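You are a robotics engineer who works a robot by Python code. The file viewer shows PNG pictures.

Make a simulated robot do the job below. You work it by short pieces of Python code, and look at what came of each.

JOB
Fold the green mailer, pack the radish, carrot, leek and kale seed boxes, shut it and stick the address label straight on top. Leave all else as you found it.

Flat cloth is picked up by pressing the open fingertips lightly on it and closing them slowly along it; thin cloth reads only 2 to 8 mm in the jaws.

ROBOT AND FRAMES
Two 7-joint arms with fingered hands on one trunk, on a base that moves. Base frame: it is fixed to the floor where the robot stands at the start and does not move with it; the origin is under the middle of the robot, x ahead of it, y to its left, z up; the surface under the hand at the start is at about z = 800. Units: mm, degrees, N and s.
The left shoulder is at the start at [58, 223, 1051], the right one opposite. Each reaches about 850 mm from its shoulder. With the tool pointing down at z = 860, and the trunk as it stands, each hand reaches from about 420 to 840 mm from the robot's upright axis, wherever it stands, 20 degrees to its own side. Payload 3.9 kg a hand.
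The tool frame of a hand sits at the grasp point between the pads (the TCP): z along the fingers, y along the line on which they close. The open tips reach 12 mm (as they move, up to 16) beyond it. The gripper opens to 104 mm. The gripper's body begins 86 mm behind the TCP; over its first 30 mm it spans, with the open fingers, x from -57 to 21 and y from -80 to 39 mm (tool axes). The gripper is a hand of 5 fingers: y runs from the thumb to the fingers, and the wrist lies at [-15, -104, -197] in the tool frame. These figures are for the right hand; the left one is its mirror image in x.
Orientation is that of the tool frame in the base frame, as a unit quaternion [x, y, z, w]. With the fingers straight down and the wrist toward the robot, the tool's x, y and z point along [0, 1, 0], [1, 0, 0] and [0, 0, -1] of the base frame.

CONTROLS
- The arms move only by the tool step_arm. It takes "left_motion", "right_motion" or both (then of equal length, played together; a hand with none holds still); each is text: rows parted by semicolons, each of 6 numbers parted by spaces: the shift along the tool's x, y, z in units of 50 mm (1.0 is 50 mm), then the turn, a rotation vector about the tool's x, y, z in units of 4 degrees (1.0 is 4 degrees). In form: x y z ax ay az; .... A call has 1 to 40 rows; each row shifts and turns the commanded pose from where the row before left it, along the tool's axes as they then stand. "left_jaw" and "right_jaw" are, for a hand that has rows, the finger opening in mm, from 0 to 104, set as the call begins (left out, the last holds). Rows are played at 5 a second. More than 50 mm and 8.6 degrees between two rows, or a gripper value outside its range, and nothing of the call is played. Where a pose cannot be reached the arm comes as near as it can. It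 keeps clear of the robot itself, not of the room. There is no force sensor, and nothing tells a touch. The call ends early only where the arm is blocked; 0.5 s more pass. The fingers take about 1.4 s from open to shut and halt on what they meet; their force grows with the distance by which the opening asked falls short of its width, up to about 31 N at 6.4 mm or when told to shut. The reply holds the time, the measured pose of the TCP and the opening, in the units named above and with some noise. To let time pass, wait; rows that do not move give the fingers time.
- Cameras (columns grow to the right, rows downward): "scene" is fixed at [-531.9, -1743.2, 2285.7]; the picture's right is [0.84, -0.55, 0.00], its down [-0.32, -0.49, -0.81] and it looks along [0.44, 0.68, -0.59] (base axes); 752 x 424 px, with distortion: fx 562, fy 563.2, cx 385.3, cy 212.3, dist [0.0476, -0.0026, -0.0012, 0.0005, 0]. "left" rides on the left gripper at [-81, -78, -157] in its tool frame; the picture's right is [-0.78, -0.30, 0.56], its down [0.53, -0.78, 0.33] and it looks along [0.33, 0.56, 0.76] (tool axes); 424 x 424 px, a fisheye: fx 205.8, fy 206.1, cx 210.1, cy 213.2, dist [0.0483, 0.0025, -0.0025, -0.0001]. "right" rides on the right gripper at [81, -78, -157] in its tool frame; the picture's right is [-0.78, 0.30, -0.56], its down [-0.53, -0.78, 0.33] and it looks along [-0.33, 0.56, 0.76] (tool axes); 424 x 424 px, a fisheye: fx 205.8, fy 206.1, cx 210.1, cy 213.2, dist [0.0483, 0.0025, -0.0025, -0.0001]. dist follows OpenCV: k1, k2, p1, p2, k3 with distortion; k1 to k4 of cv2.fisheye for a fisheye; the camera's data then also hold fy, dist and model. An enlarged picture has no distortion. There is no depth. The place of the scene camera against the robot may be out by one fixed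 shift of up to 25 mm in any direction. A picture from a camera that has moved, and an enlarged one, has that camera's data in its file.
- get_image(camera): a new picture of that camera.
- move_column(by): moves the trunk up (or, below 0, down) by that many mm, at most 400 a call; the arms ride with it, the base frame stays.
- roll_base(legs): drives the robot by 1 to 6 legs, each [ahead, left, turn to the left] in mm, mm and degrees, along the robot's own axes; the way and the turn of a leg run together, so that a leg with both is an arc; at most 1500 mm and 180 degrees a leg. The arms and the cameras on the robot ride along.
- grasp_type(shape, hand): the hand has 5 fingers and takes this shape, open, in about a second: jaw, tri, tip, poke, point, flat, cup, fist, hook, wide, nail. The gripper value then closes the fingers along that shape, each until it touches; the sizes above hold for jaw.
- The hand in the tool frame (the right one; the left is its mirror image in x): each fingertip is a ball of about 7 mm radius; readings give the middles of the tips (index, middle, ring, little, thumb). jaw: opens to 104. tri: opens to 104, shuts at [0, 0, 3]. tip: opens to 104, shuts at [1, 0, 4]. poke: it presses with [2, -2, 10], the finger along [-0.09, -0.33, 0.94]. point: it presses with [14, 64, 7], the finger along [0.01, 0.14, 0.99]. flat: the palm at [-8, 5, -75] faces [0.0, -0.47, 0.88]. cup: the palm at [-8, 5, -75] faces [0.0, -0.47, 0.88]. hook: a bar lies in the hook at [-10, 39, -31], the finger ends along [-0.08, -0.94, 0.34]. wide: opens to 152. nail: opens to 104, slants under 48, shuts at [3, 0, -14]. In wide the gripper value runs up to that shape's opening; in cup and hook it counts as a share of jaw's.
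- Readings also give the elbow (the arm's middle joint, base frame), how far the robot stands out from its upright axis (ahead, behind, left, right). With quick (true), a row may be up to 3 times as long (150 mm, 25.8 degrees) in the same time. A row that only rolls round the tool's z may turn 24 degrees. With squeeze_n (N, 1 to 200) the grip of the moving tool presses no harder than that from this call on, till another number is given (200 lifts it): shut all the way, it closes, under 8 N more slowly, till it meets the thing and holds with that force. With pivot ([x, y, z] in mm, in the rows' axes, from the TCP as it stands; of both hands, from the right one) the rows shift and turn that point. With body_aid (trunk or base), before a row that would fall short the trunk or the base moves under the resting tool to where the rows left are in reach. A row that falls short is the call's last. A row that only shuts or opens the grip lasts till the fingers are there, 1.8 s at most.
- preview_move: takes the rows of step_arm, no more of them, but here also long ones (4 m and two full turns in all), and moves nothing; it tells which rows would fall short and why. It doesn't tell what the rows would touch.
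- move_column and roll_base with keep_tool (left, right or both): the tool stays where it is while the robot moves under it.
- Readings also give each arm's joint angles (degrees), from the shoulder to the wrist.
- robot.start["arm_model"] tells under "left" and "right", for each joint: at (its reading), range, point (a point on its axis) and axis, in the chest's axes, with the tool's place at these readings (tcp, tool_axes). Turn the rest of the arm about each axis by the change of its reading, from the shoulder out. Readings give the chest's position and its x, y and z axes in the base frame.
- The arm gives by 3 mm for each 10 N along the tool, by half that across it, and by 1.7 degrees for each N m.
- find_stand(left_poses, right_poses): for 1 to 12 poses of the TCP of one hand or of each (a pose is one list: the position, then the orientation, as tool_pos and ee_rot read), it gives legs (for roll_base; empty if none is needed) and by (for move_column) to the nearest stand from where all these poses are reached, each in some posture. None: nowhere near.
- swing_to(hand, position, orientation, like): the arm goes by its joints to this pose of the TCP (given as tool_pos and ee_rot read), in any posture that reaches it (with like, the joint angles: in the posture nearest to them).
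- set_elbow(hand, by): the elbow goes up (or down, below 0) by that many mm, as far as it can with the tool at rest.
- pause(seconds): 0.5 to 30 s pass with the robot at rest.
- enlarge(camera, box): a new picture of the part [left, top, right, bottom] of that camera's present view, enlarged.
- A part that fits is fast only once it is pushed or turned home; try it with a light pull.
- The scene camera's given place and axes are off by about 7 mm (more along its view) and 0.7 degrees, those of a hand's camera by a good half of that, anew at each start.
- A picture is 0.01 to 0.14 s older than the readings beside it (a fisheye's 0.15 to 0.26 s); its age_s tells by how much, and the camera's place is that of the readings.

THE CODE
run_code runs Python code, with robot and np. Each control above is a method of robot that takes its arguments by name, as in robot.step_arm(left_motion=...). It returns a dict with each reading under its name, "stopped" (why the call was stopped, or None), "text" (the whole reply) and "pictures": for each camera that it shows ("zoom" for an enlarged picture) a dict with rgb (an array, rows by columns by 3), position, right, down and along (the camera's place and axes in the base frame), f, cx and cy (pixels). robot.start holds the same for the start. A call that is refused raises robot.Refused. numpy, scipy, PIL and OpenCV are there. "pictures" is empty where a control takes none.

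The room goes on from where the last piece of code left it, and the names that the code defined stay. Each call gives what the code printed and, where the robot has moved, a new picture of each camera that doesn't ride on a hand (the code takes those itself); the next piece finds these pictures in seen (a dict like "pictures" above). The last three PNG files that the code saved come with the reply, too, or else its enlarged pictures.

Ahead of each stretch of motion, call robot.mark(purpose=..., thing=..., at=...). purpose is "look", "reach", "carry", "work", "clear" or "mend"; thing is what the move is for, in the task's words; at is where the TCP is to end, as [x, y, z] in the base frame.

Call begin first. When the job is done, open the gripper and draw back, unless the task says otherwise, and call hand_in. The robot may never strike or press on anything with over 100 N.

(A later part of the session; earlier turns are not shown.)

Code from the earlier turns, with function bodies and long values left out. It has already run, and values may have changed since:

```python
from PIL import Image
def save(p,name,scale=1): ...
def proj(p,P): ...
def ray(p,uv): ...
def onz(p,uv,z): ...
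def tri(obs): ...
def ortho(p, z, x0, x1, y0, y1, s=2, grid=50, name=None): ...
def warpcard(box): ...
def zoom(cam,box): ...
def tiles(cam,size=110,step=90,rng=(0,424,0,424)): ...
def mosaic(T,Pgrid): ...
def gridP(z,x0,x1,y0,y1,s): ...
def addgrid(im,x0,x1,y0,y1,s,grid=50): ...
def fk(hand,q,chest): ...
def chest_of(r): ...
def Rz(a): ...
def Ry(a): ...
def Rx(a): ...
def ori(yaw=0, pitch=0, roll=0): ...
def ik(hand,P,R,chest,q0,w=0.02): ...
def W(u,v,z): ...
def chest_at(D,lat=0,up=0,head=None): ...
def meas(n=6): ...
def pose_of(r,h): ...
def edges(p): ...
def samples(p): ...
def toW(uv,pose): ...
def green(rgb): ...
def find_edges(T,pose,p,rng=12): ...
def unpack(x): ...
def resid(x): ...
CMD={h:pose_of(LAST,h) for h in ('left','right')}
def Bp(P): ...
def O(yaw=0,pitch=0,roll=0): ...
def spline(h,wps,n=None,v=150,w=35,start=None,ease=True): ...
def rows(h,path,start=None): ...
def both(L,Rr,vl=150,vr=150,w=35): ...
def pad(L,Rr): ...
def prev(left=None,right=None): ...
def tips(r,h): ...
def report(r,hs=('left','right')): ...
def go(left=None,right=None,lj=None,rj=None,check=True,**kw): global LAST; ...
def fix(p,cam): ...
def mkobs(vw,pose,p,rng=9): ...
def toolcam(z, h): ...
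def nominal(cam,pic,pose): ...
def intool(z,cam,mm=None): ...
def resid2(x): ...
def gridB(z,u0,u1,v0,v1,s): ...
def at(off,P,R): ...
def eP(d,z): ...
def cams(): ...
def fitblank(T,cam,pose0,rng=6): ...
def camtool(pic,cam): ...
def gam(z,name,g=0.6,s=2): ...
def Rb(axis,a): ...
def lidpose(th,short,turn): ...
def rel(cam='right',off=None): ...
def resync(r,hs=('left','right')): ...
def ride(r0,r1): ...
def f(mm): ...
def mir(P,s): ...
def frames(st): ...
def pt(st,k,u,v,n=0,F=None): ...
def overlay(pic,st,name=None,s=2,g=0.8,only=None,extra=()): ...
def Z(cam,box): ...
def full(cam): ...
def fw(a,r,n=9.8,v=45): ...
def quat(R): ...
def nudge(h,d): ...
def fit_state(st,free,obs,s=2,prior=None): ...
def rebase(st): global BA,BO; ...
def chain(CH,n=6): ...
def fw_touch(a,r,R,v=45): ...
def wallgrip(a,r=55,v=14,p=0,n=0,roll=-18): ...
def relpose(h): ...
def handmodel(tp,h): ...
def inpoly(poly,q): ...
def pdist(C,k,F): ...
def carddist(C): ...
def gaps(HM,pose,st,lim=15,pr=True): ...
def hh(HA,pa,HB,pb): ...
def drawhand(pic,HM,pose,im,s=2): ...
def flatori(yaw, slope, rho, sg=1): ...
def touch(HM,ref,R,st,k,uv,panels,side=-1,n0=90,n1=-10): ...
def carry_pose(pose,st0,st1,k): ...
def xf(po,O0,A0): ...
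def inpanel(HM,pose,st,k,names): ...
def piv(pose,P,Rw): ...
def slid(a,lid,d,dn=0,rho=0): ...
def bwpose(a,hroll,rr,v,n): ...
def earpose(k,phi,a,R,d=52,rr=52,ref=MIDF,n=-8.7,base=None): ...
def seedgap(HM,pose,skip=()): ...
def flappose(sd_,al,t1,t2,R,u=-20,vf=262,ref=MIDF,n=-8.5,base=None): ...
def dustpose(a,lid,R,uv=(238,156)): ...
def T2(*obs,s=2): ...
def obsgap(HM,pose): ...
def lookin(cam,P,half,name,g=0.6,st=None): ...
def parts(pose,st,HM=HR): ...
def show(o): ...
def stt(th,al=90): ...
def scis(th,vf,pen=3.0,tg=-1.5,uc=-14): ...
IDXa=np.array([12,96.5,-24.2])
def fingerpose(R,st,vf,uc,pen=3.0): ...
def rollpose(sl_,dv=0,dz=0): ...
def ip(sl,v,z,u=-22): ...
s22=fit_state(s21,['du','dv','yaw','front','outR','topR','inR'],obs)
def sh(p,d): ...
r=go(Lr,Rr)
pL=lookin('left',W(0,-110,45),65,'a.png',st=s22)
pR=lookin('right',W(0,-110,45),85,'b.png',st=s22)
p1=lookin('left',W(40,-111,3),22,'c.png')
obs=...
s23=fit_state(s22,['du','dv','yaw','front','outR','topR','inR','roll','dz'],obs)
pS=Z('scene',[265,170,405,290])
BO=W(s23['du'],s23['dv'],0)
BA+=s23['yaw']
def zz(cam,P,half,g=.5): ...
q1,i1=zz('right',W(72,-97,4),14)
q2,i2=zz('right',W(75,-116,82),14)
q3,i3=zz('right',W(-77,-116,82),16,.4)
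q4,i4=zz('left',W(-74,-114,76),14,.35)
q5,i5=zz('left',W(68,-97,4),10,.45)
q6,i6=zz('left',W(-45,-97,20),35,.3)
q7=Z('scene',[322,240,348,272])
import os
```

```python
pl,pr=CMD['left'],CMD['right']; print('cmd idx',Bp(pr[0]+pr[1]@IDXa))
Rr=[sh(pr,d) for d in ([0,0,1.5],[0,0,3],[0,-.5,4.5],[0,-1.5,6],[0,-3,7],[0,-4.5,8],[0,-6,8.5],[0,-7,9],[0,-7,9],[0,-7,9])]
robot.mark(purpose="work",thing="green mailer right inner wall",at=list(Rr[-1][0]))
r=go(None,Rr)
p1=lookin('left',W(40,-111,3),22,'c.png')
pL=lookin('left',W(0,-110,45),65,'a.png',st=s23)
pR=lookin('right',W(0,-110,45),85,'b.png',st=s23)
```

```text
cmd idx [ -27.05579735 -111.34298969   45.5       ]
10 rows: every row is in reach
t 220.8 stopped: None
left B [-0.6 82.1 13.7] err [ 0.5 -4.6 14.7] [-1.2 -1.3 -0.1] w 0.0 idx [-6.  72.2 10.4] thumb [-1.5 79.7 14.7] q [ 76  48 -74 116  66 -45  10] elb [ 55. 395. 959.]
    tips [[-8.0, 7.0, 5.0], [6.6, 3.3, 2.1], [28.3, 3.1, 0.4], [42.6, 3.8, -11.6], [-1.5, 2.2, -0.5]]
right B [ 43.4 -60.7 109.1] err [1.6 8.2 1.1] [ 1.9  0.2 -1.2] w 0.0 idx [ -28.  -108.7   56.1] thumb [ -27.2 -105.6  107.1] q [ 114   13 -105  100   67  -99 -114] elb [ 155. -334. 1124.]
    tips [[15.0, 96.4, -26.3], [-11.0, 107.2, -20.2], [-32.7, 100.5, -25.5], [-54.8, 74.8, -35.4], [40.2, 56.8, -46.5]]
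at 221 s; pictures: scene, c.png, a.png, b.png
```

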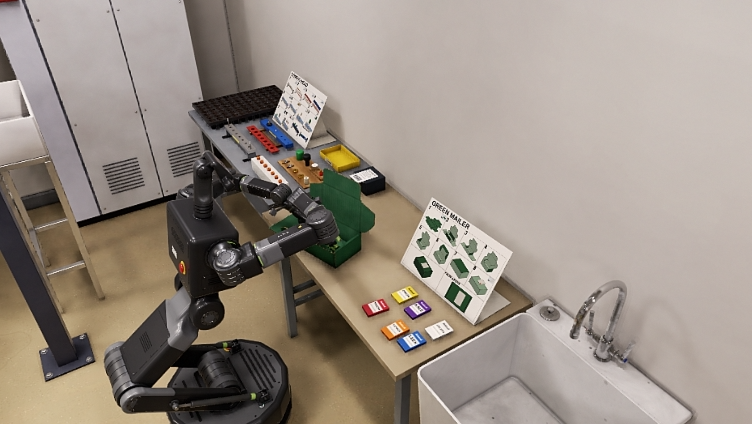

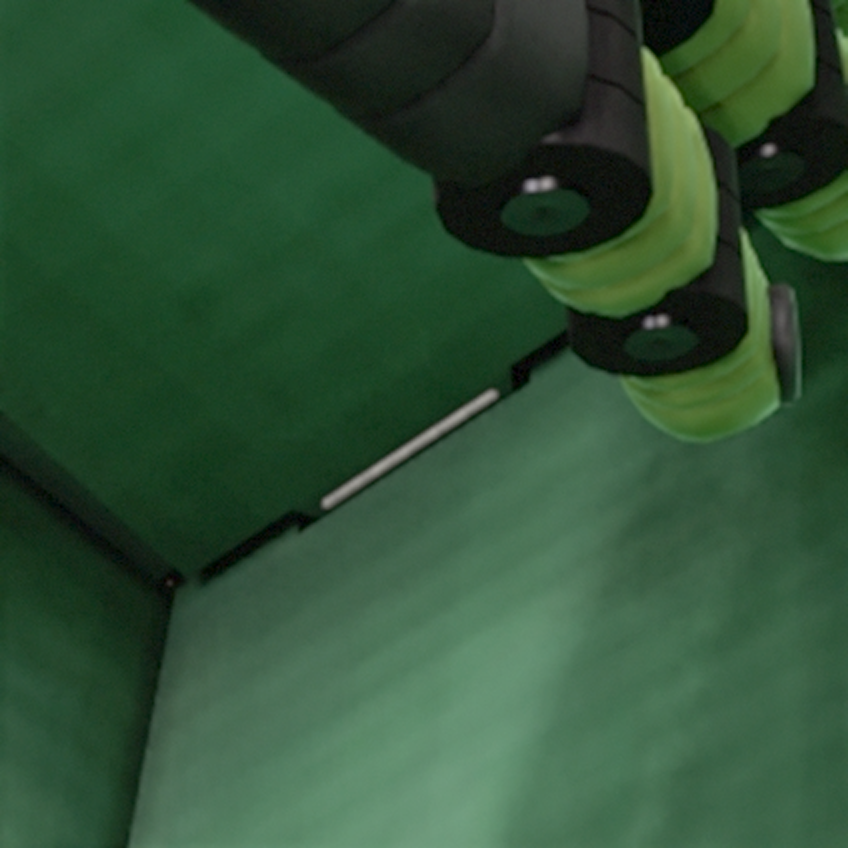

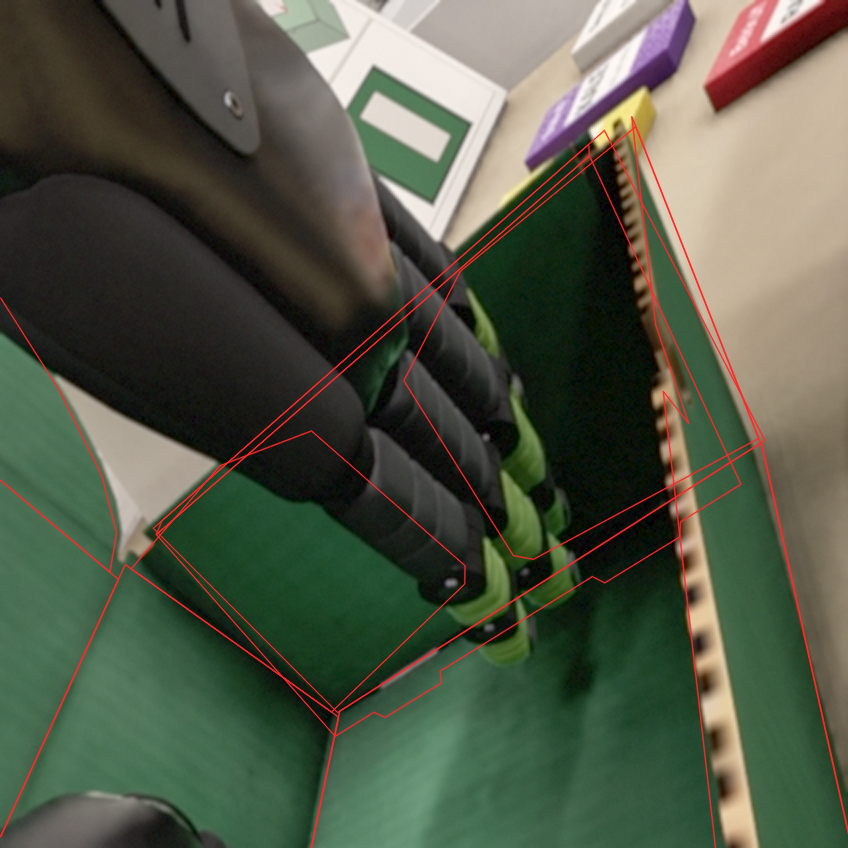

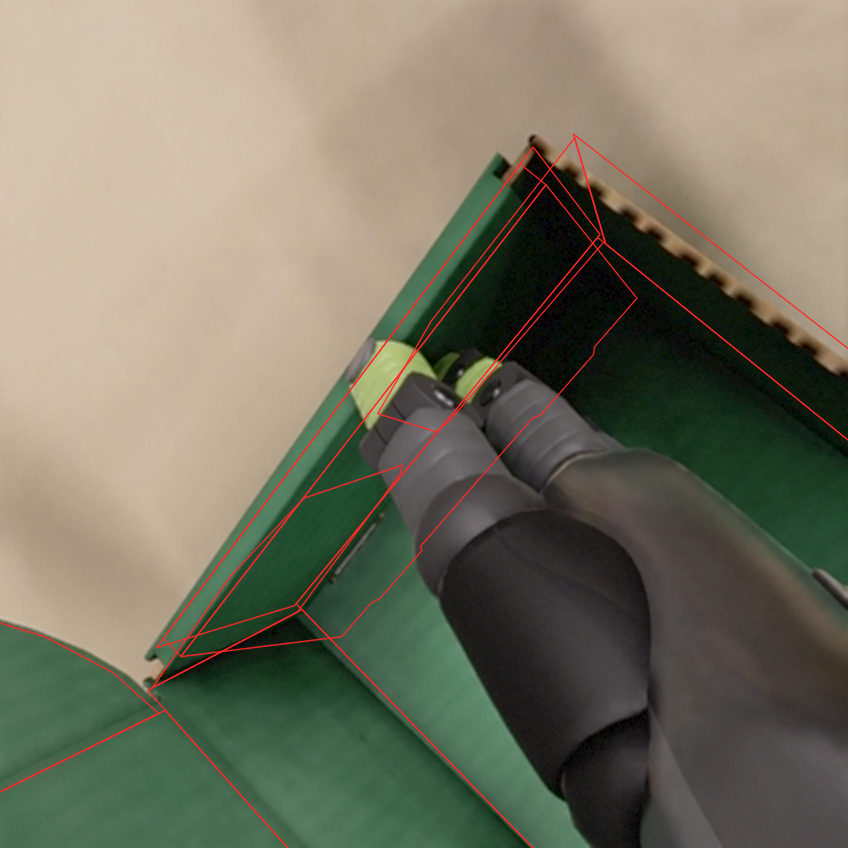

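```python
obs=[(pR,'outR',(-78,-199.7),(498,154),0),(pL,'outR',(-78,-199.7),(588,136),0),(pR,'front',(-158,-115.6),(533,138),0),(pL,'front',(-158,-115.6),(619,122),0),
(pR,'inR',(74,-207),(168,668),-1),(pR,'inR',(71,-285.2),(302,612),-1.3),(pL,'inR',(71,-285.2),(337,712),-1.3),
(pR,'outR',(78,-199.7),(146,656),0),(pL,'front',(-158,-11),(652,315),0),(pL,'front',(-158,11),(663,385),0),(pL,'front',(-147,0),(688,400),0),
(pR,'inR',(52,-287.5),(337,573),-1.3),(pR,'inR',(29,-287.5),(376,526),-1.3),(p1,'inR',(52,-287.5),(326,504),-1.3),(p1,'inR',(29,-287.5),(493,395),-1.3)]
s24=fit_state(dict(s23,topR=85,inR=95),['du','dv','yaw','front','outR','topR','inR','roll'],obs)
overlay(pR,s24,'a.png',g=.5); overlay(pL,s24,'b.png',g=.5)
pS=Z('scene',[265,170,405,290]);overlay(pS,s24,'c.png',g=.7)
```

```text
{'du': 0.8, 'dv': -3.1, 'yaw': 1.8, 'front': 84.4, 'outR': 88.4, 'topR': 84.8, 'inR': 96.9, 'roll': 0.1} res [ 0.2 -0.9 -0.5  0.6  1.6 -0.8 -1.1  0.2  0.7 -0.3  0.7 -0.1 -1.1 -0.2
  0.  -0.1 -0.4 -0.6 -0.4 -2.1 -0.8  1.3  0.  -0.3 -0.2 -1.1 -0.5  0.5
 -0.6  0.4]
at 221 s; pictures: a.png, b.png, c.png
```

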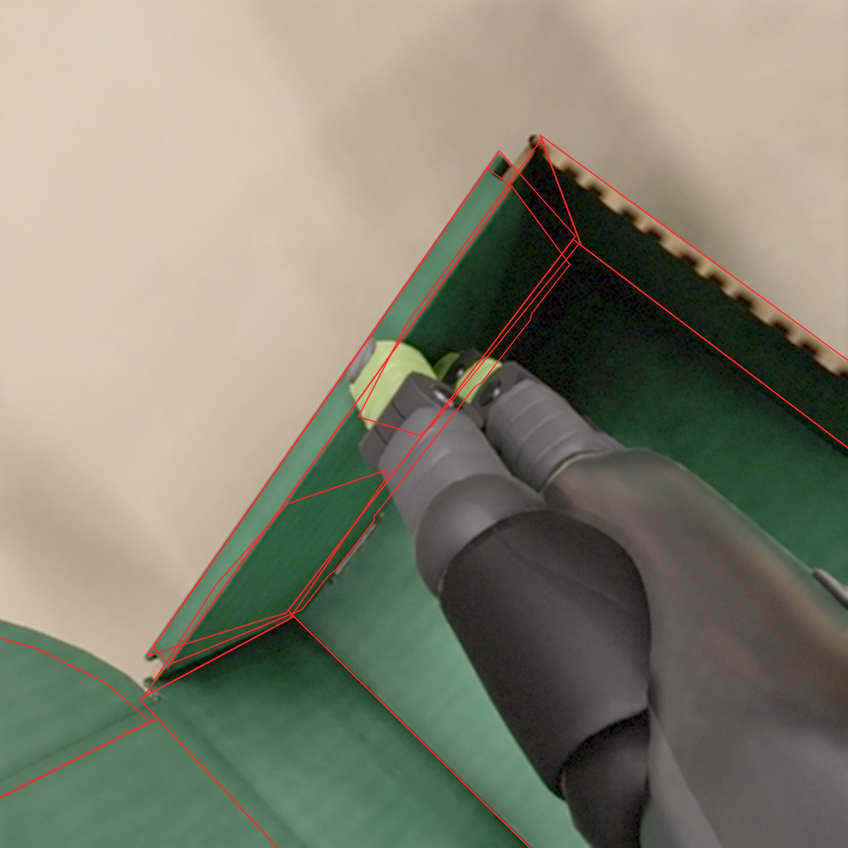

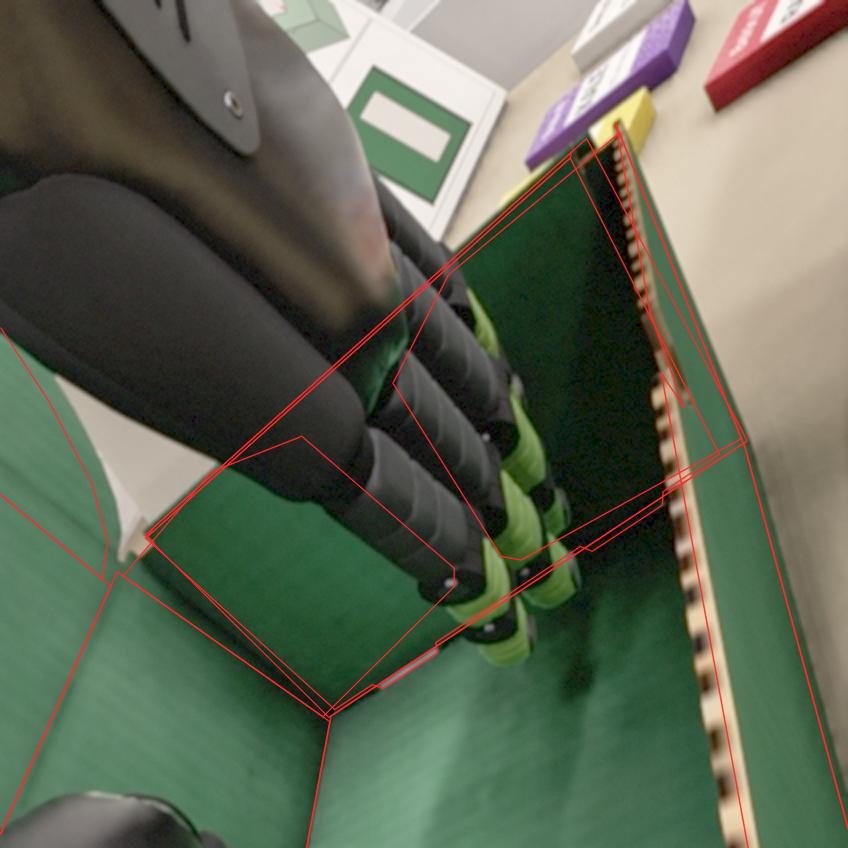

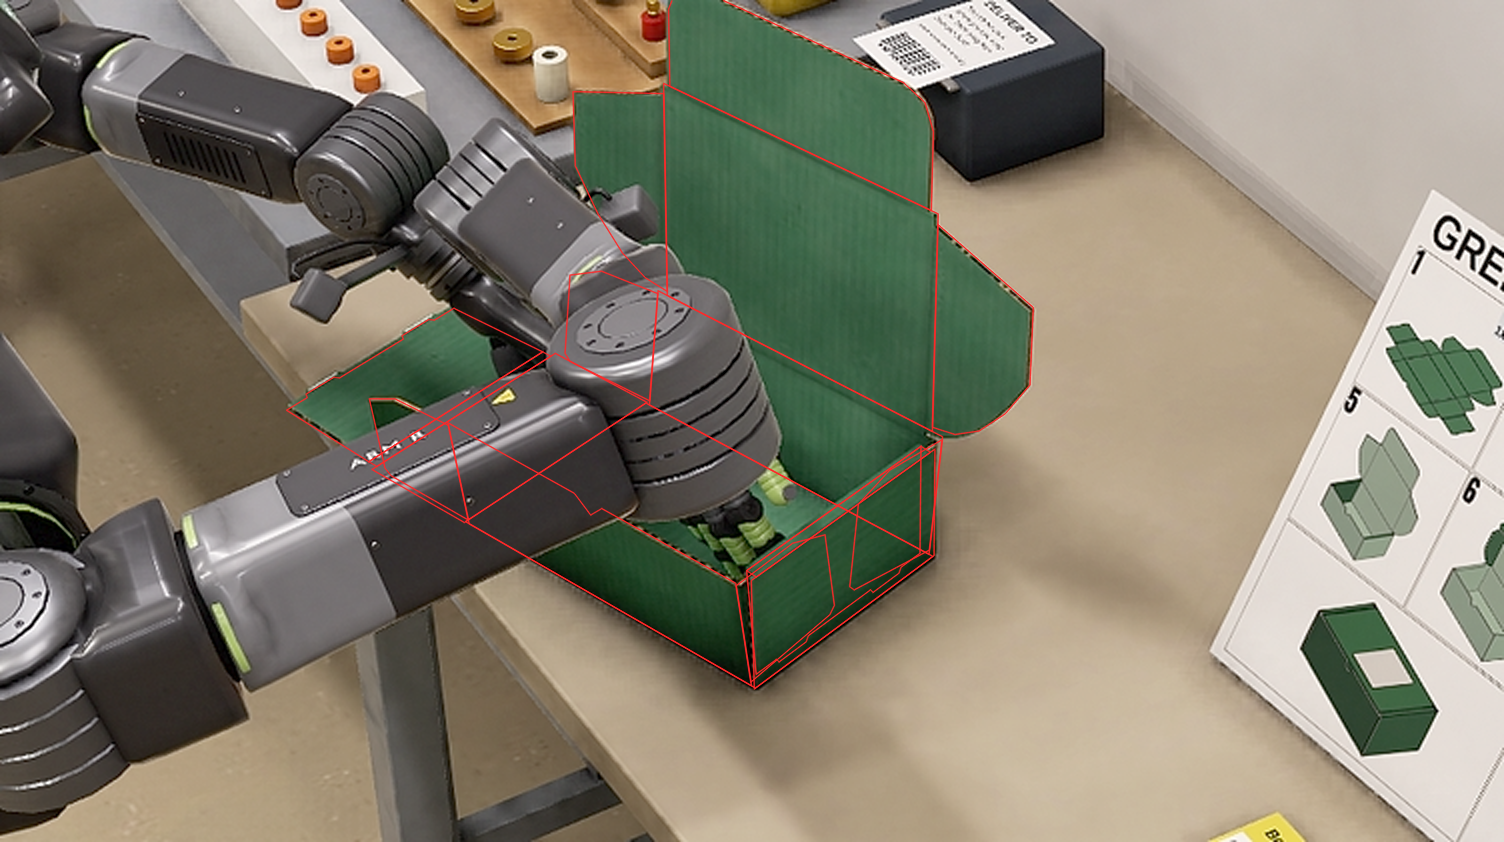

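```python
def rebase(s):
    global BO,BA
    BO=W(s['du'],s['dv'],0);BA+=s['yaw']; s.update(du=0,dv=0,yaw=0,dz=0,roll=0,tilt=0); print('BO',BO.round(1),'BA',round(BA,2))
rebase(s24)
pr=CMD['right']; print('cmd idx',Bp(pr[0]+pr[1]@IDXa))
wps=[ip(116,-111,45,-27),ip(113,-110,39,-25),ip(113,-110,32,-25)]
robot.mark(purpose="work",thing="green mailer right wall top",at=list(wps[-1][0]))
r=go(None,spline('right',wps,w=16,v=[25,20,12]))
p1=lookin('left',W(40,-111,3),22,'c.png')
pL=lookin('left',W(0,-110,45),65,'a.png')
pR=lookin('right',W(0,-110,45),85,'b.png')
```

```text
BO [295.  -80.3 799.4] BA 17.59
cmd idx [ -31.37058948 -114.30778311   54.5       ]
9 rows: every row is in reach
t 223.2 stopped: None
left B [ 1.2 85.2 13.7] err [ 0.3 -4.6 14.7] [-1.1 -1.1  0.1] w 0.0 idx [-4.4 75.4 10.4] thumb [ 0.3 82.9 14.7] q [ 76  48 -74 116  67 -45  10] elb [ 60. 400. 958.]
    tips [[-8.0, 7.0, 5.0], [6.6, 3.3, 2.1], [28.3, 3.1, 0.4], [42.6, 3.8, -11.6], [-1.5, 2.2, -0.5]]
right B [ 44.5 -65.9  99.2] err [2.7 4.2 4. ] [ 0.2  0.2 -0.6] w 96.2 idx [ -20.9 -104.4   37.2] thumb [ -24.4 -116.    91.3] q [ 111   21 -101  104   67  -90 -118] elb [ 152. -377. 1112.]
    tips [[12.1, 94.4, -23.0], [-11.0, 107.2, -20.2], [-32.7, 100.5, -25.5], [-54.8, 74.8, -35.4], [43.7, 56.1, -47.5]]
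at 223 s; pictures: scene, c.png, a.png, b.png
```

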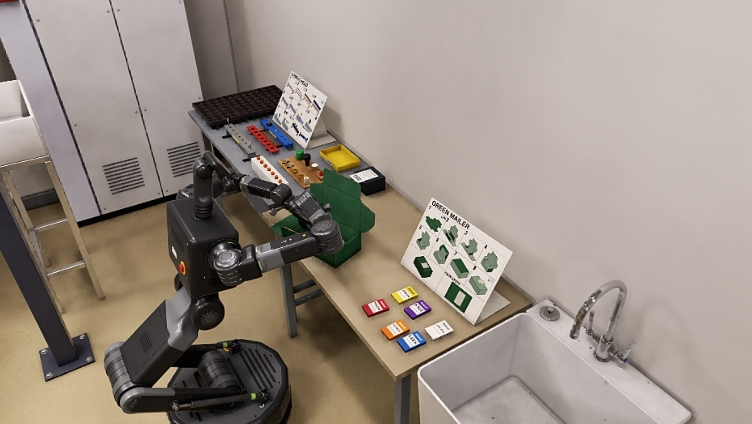

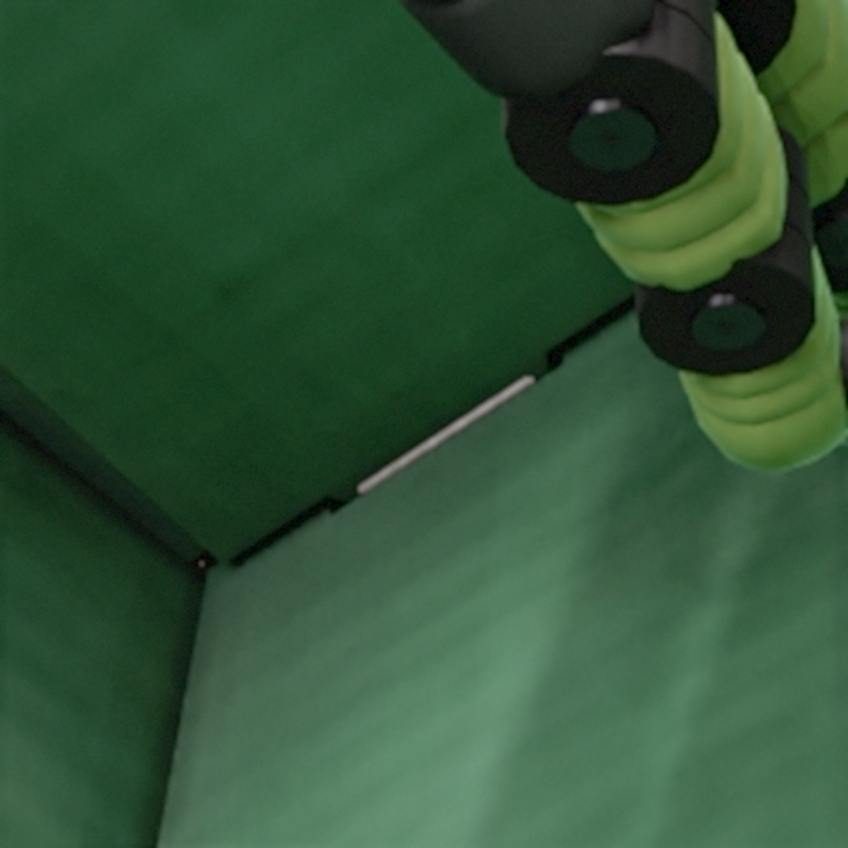

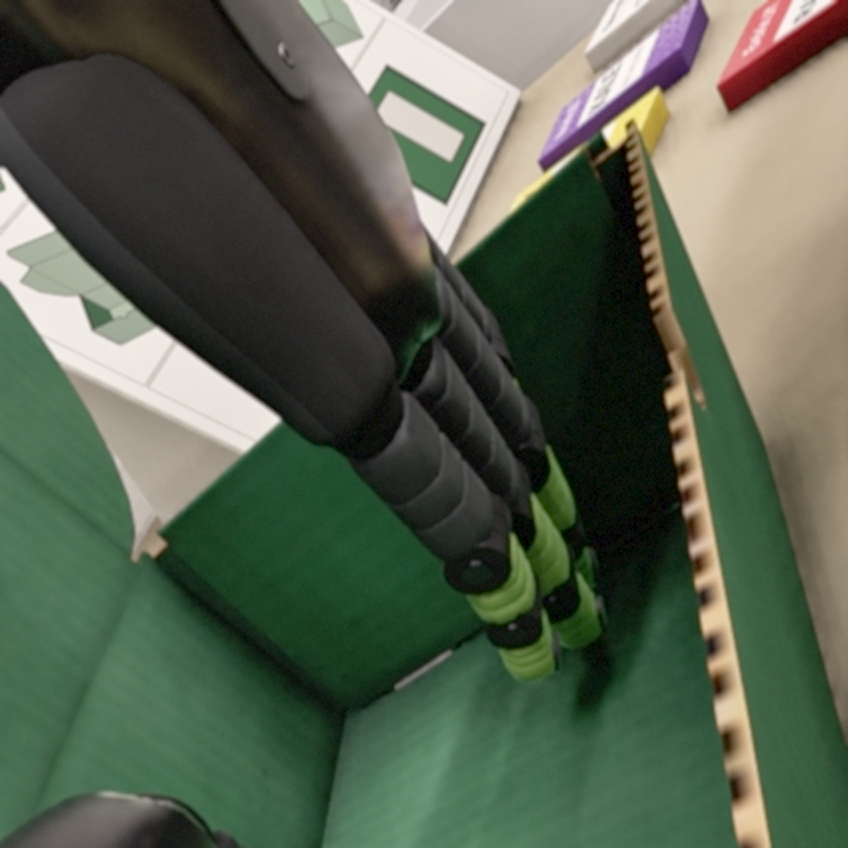

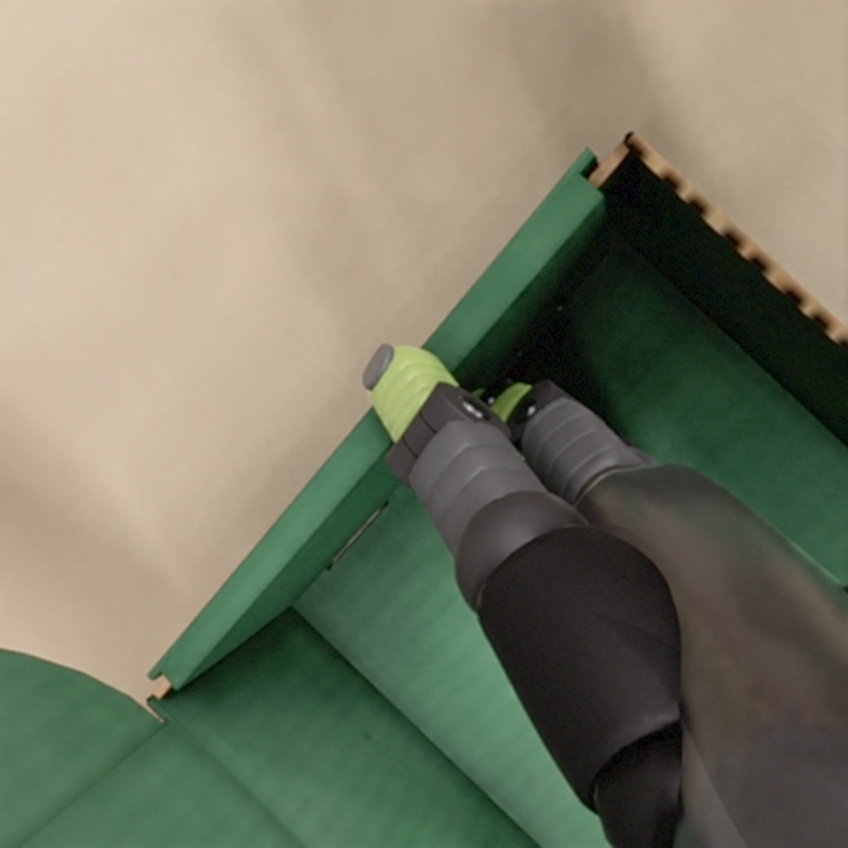

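```python
wps=[ip(116,-110,37,-24),ip(119.5,-110,38,-23),ip(119.5,-110,30,-23)]
robot.mark(purpose="work",thing="green mailer right wall top",at=list(wps[-1][0]))
r=go(None,spline('right',wps,w=16,v=[25,20,12]))
p1=lookin('left',W(40,-111,3),22,'c.png')
pL=lookin('left',W(0,-110,45),65,'a.png')
pR=lookin('right',W(0,-110,45),85,'b.png')
```

```text
7 rows: every row is in reach
t 225.1 stopped: None
left B [ 1.2 85.3 13.7] err [ 0.4 -4.5 14.7] [-1.2 -1.3 -0. ] w 0.0 idx [-4.4 75.5 10.4] thumb [ 0.3 83.  14.7] q [ 76  48 -74 116  66 -45  10] elb [ 60. 400. 958.]
    tips [[-8.0, 7.0, 5.0], [6.6, 3.3, 2.1], [28.3, 3.1, 0.4], [42.6, 3.8, -11.6], [-1.5, 2.2, -0.5]]
right B [ 45.9 -58.9  92.5] err [2.1 4.3 4.2] [ 0.2  0.5 -1.2] w 0.0 idx [ -19.1 -103.6   35.8] thumb [ -22.7 -105.9   88.9] q [ 111   16 -104  102   65  -94 -117] elb [ 155. -348. 1107.]
    tips [[12.3, 93.8, -22.1], [-11.0, 107.2, -20.2], [-32.0, 98.6, -24.4], [-54.8, 74.8, -35.4], [40.3, 55.8, -46.8]]
at 225 s; pictures: scene, c.png, a.png, b.png
```

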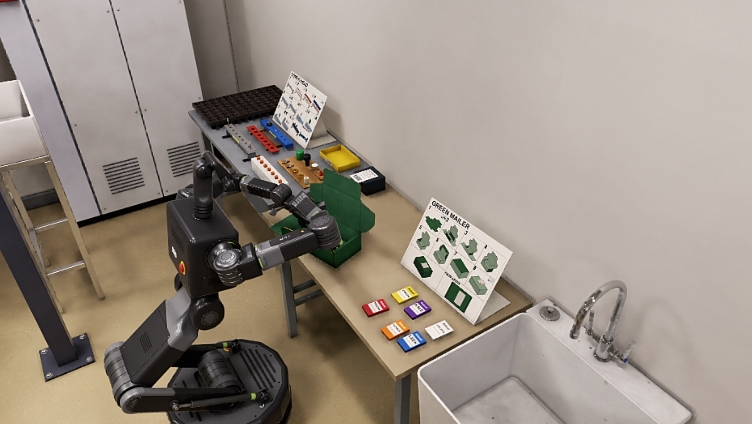

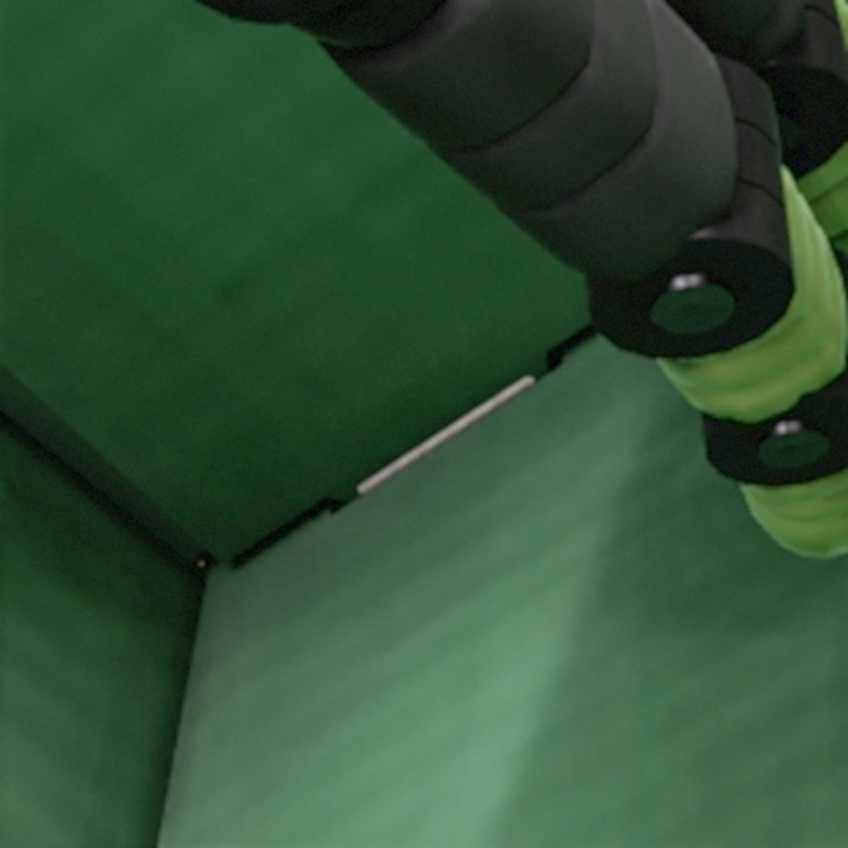

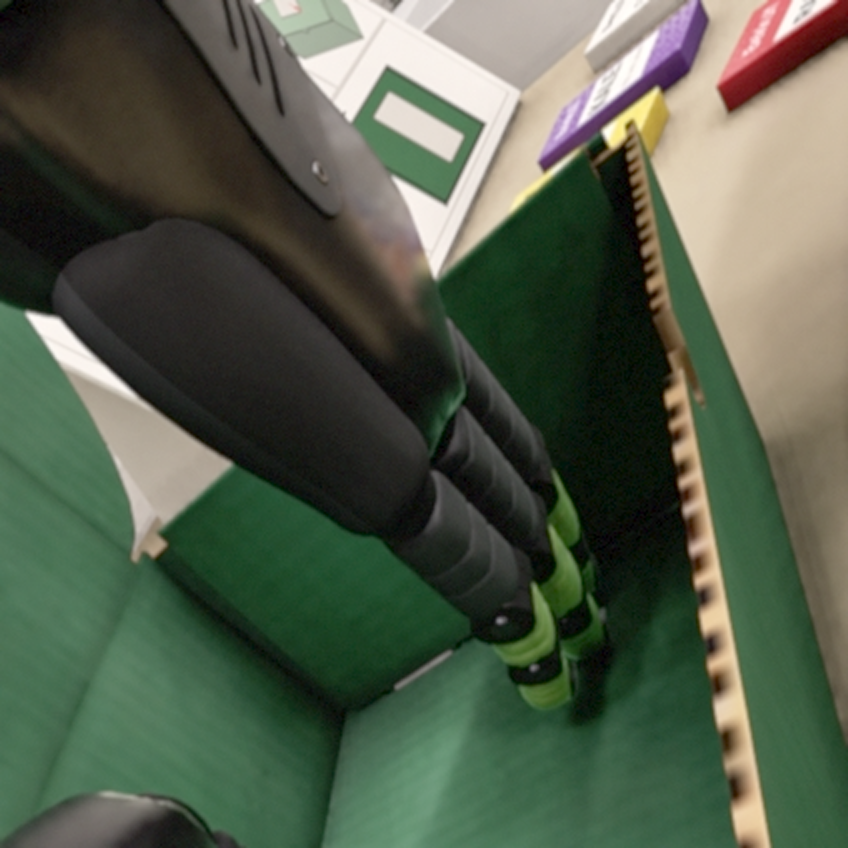

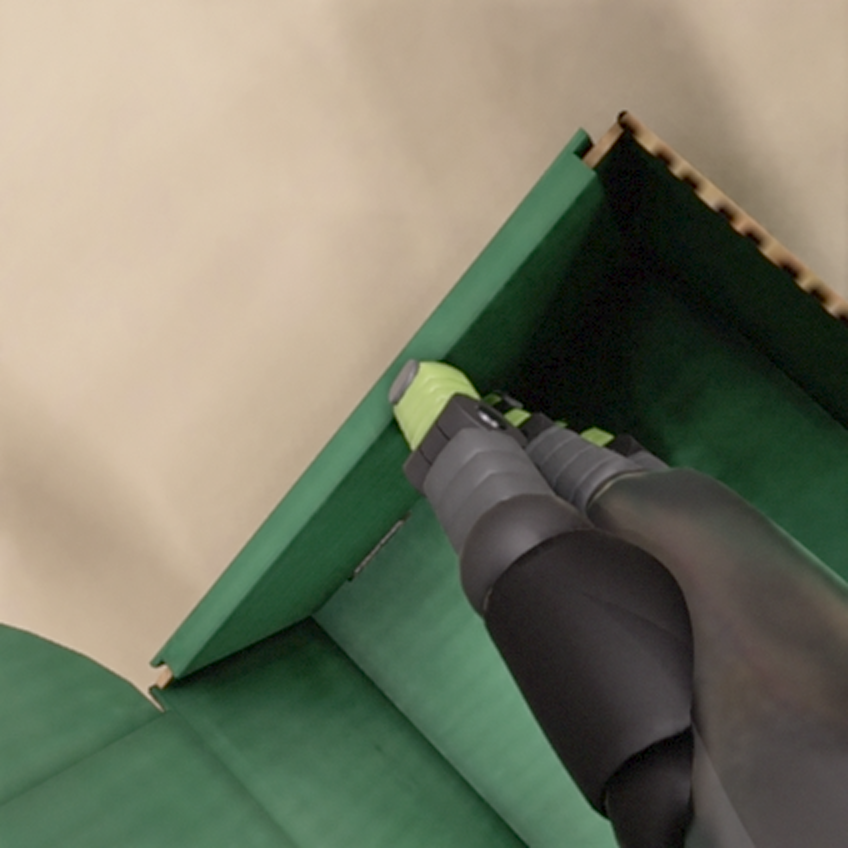

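```python
wps=[ip(117,-108,35,-22),ip(111,-105.5,35,-20),ip(111,-105.5,25,-20)]
robot.mark(purpose="work",thing="green mailer right wall top",at=list(wps[-1][0]))
r=go(None,spline('right',wps,w=20,v=[25,25,14]))
p1b=lookin('left',W(40,-111,3),22,'c.png')
p4=lookin('left',W(-40,-111,3),22,'a.png',g=.3)
pR=lookin('right',W(0,-110,45),85,'b.png')
```

```text
8 rows: every row is in reach
t 227.3 stopped: None
left B [ 0.6 88.2 13.2] err [-0.3 -1.6 14.2] [-1.3 -1.2  0.1] w 0.0 idx [-5.  78.5 10. ] thumb [-0.3 85.9 14.2] q [ 76  48 -74 116  66 -45  10] elb [ 60. 400. 958.]
    tips [[-8.0, 7.0, 5.0], [6.6, 3.3, 2.1], [28.3, 3.1, 0.4], [42.6, 3.8, -11.6], [-1.5, 2.2, -0.5]]
right B [ 49.2 -61.5  96.5] err [2.4 6.3 7. ] [-0.9  0.5 -1.1] w 95.8 idx [-19.6 -98.7  34.1] thumb [ -18.5 -112.2   89.6] q [ 111   20 -100  102   68  -90 -118] elb [ 151. -372. 1107.]
    tips [[12.2, 96.1, -25.0], [-11.0, 107.2, -20.2], [-33.1, 97.8, -23.5], [-54.8, 74.8, -35.4], [45.4, 54.7, -46.4]]
at 227 s; pictures: scene, c.png, a.png, b.png
```

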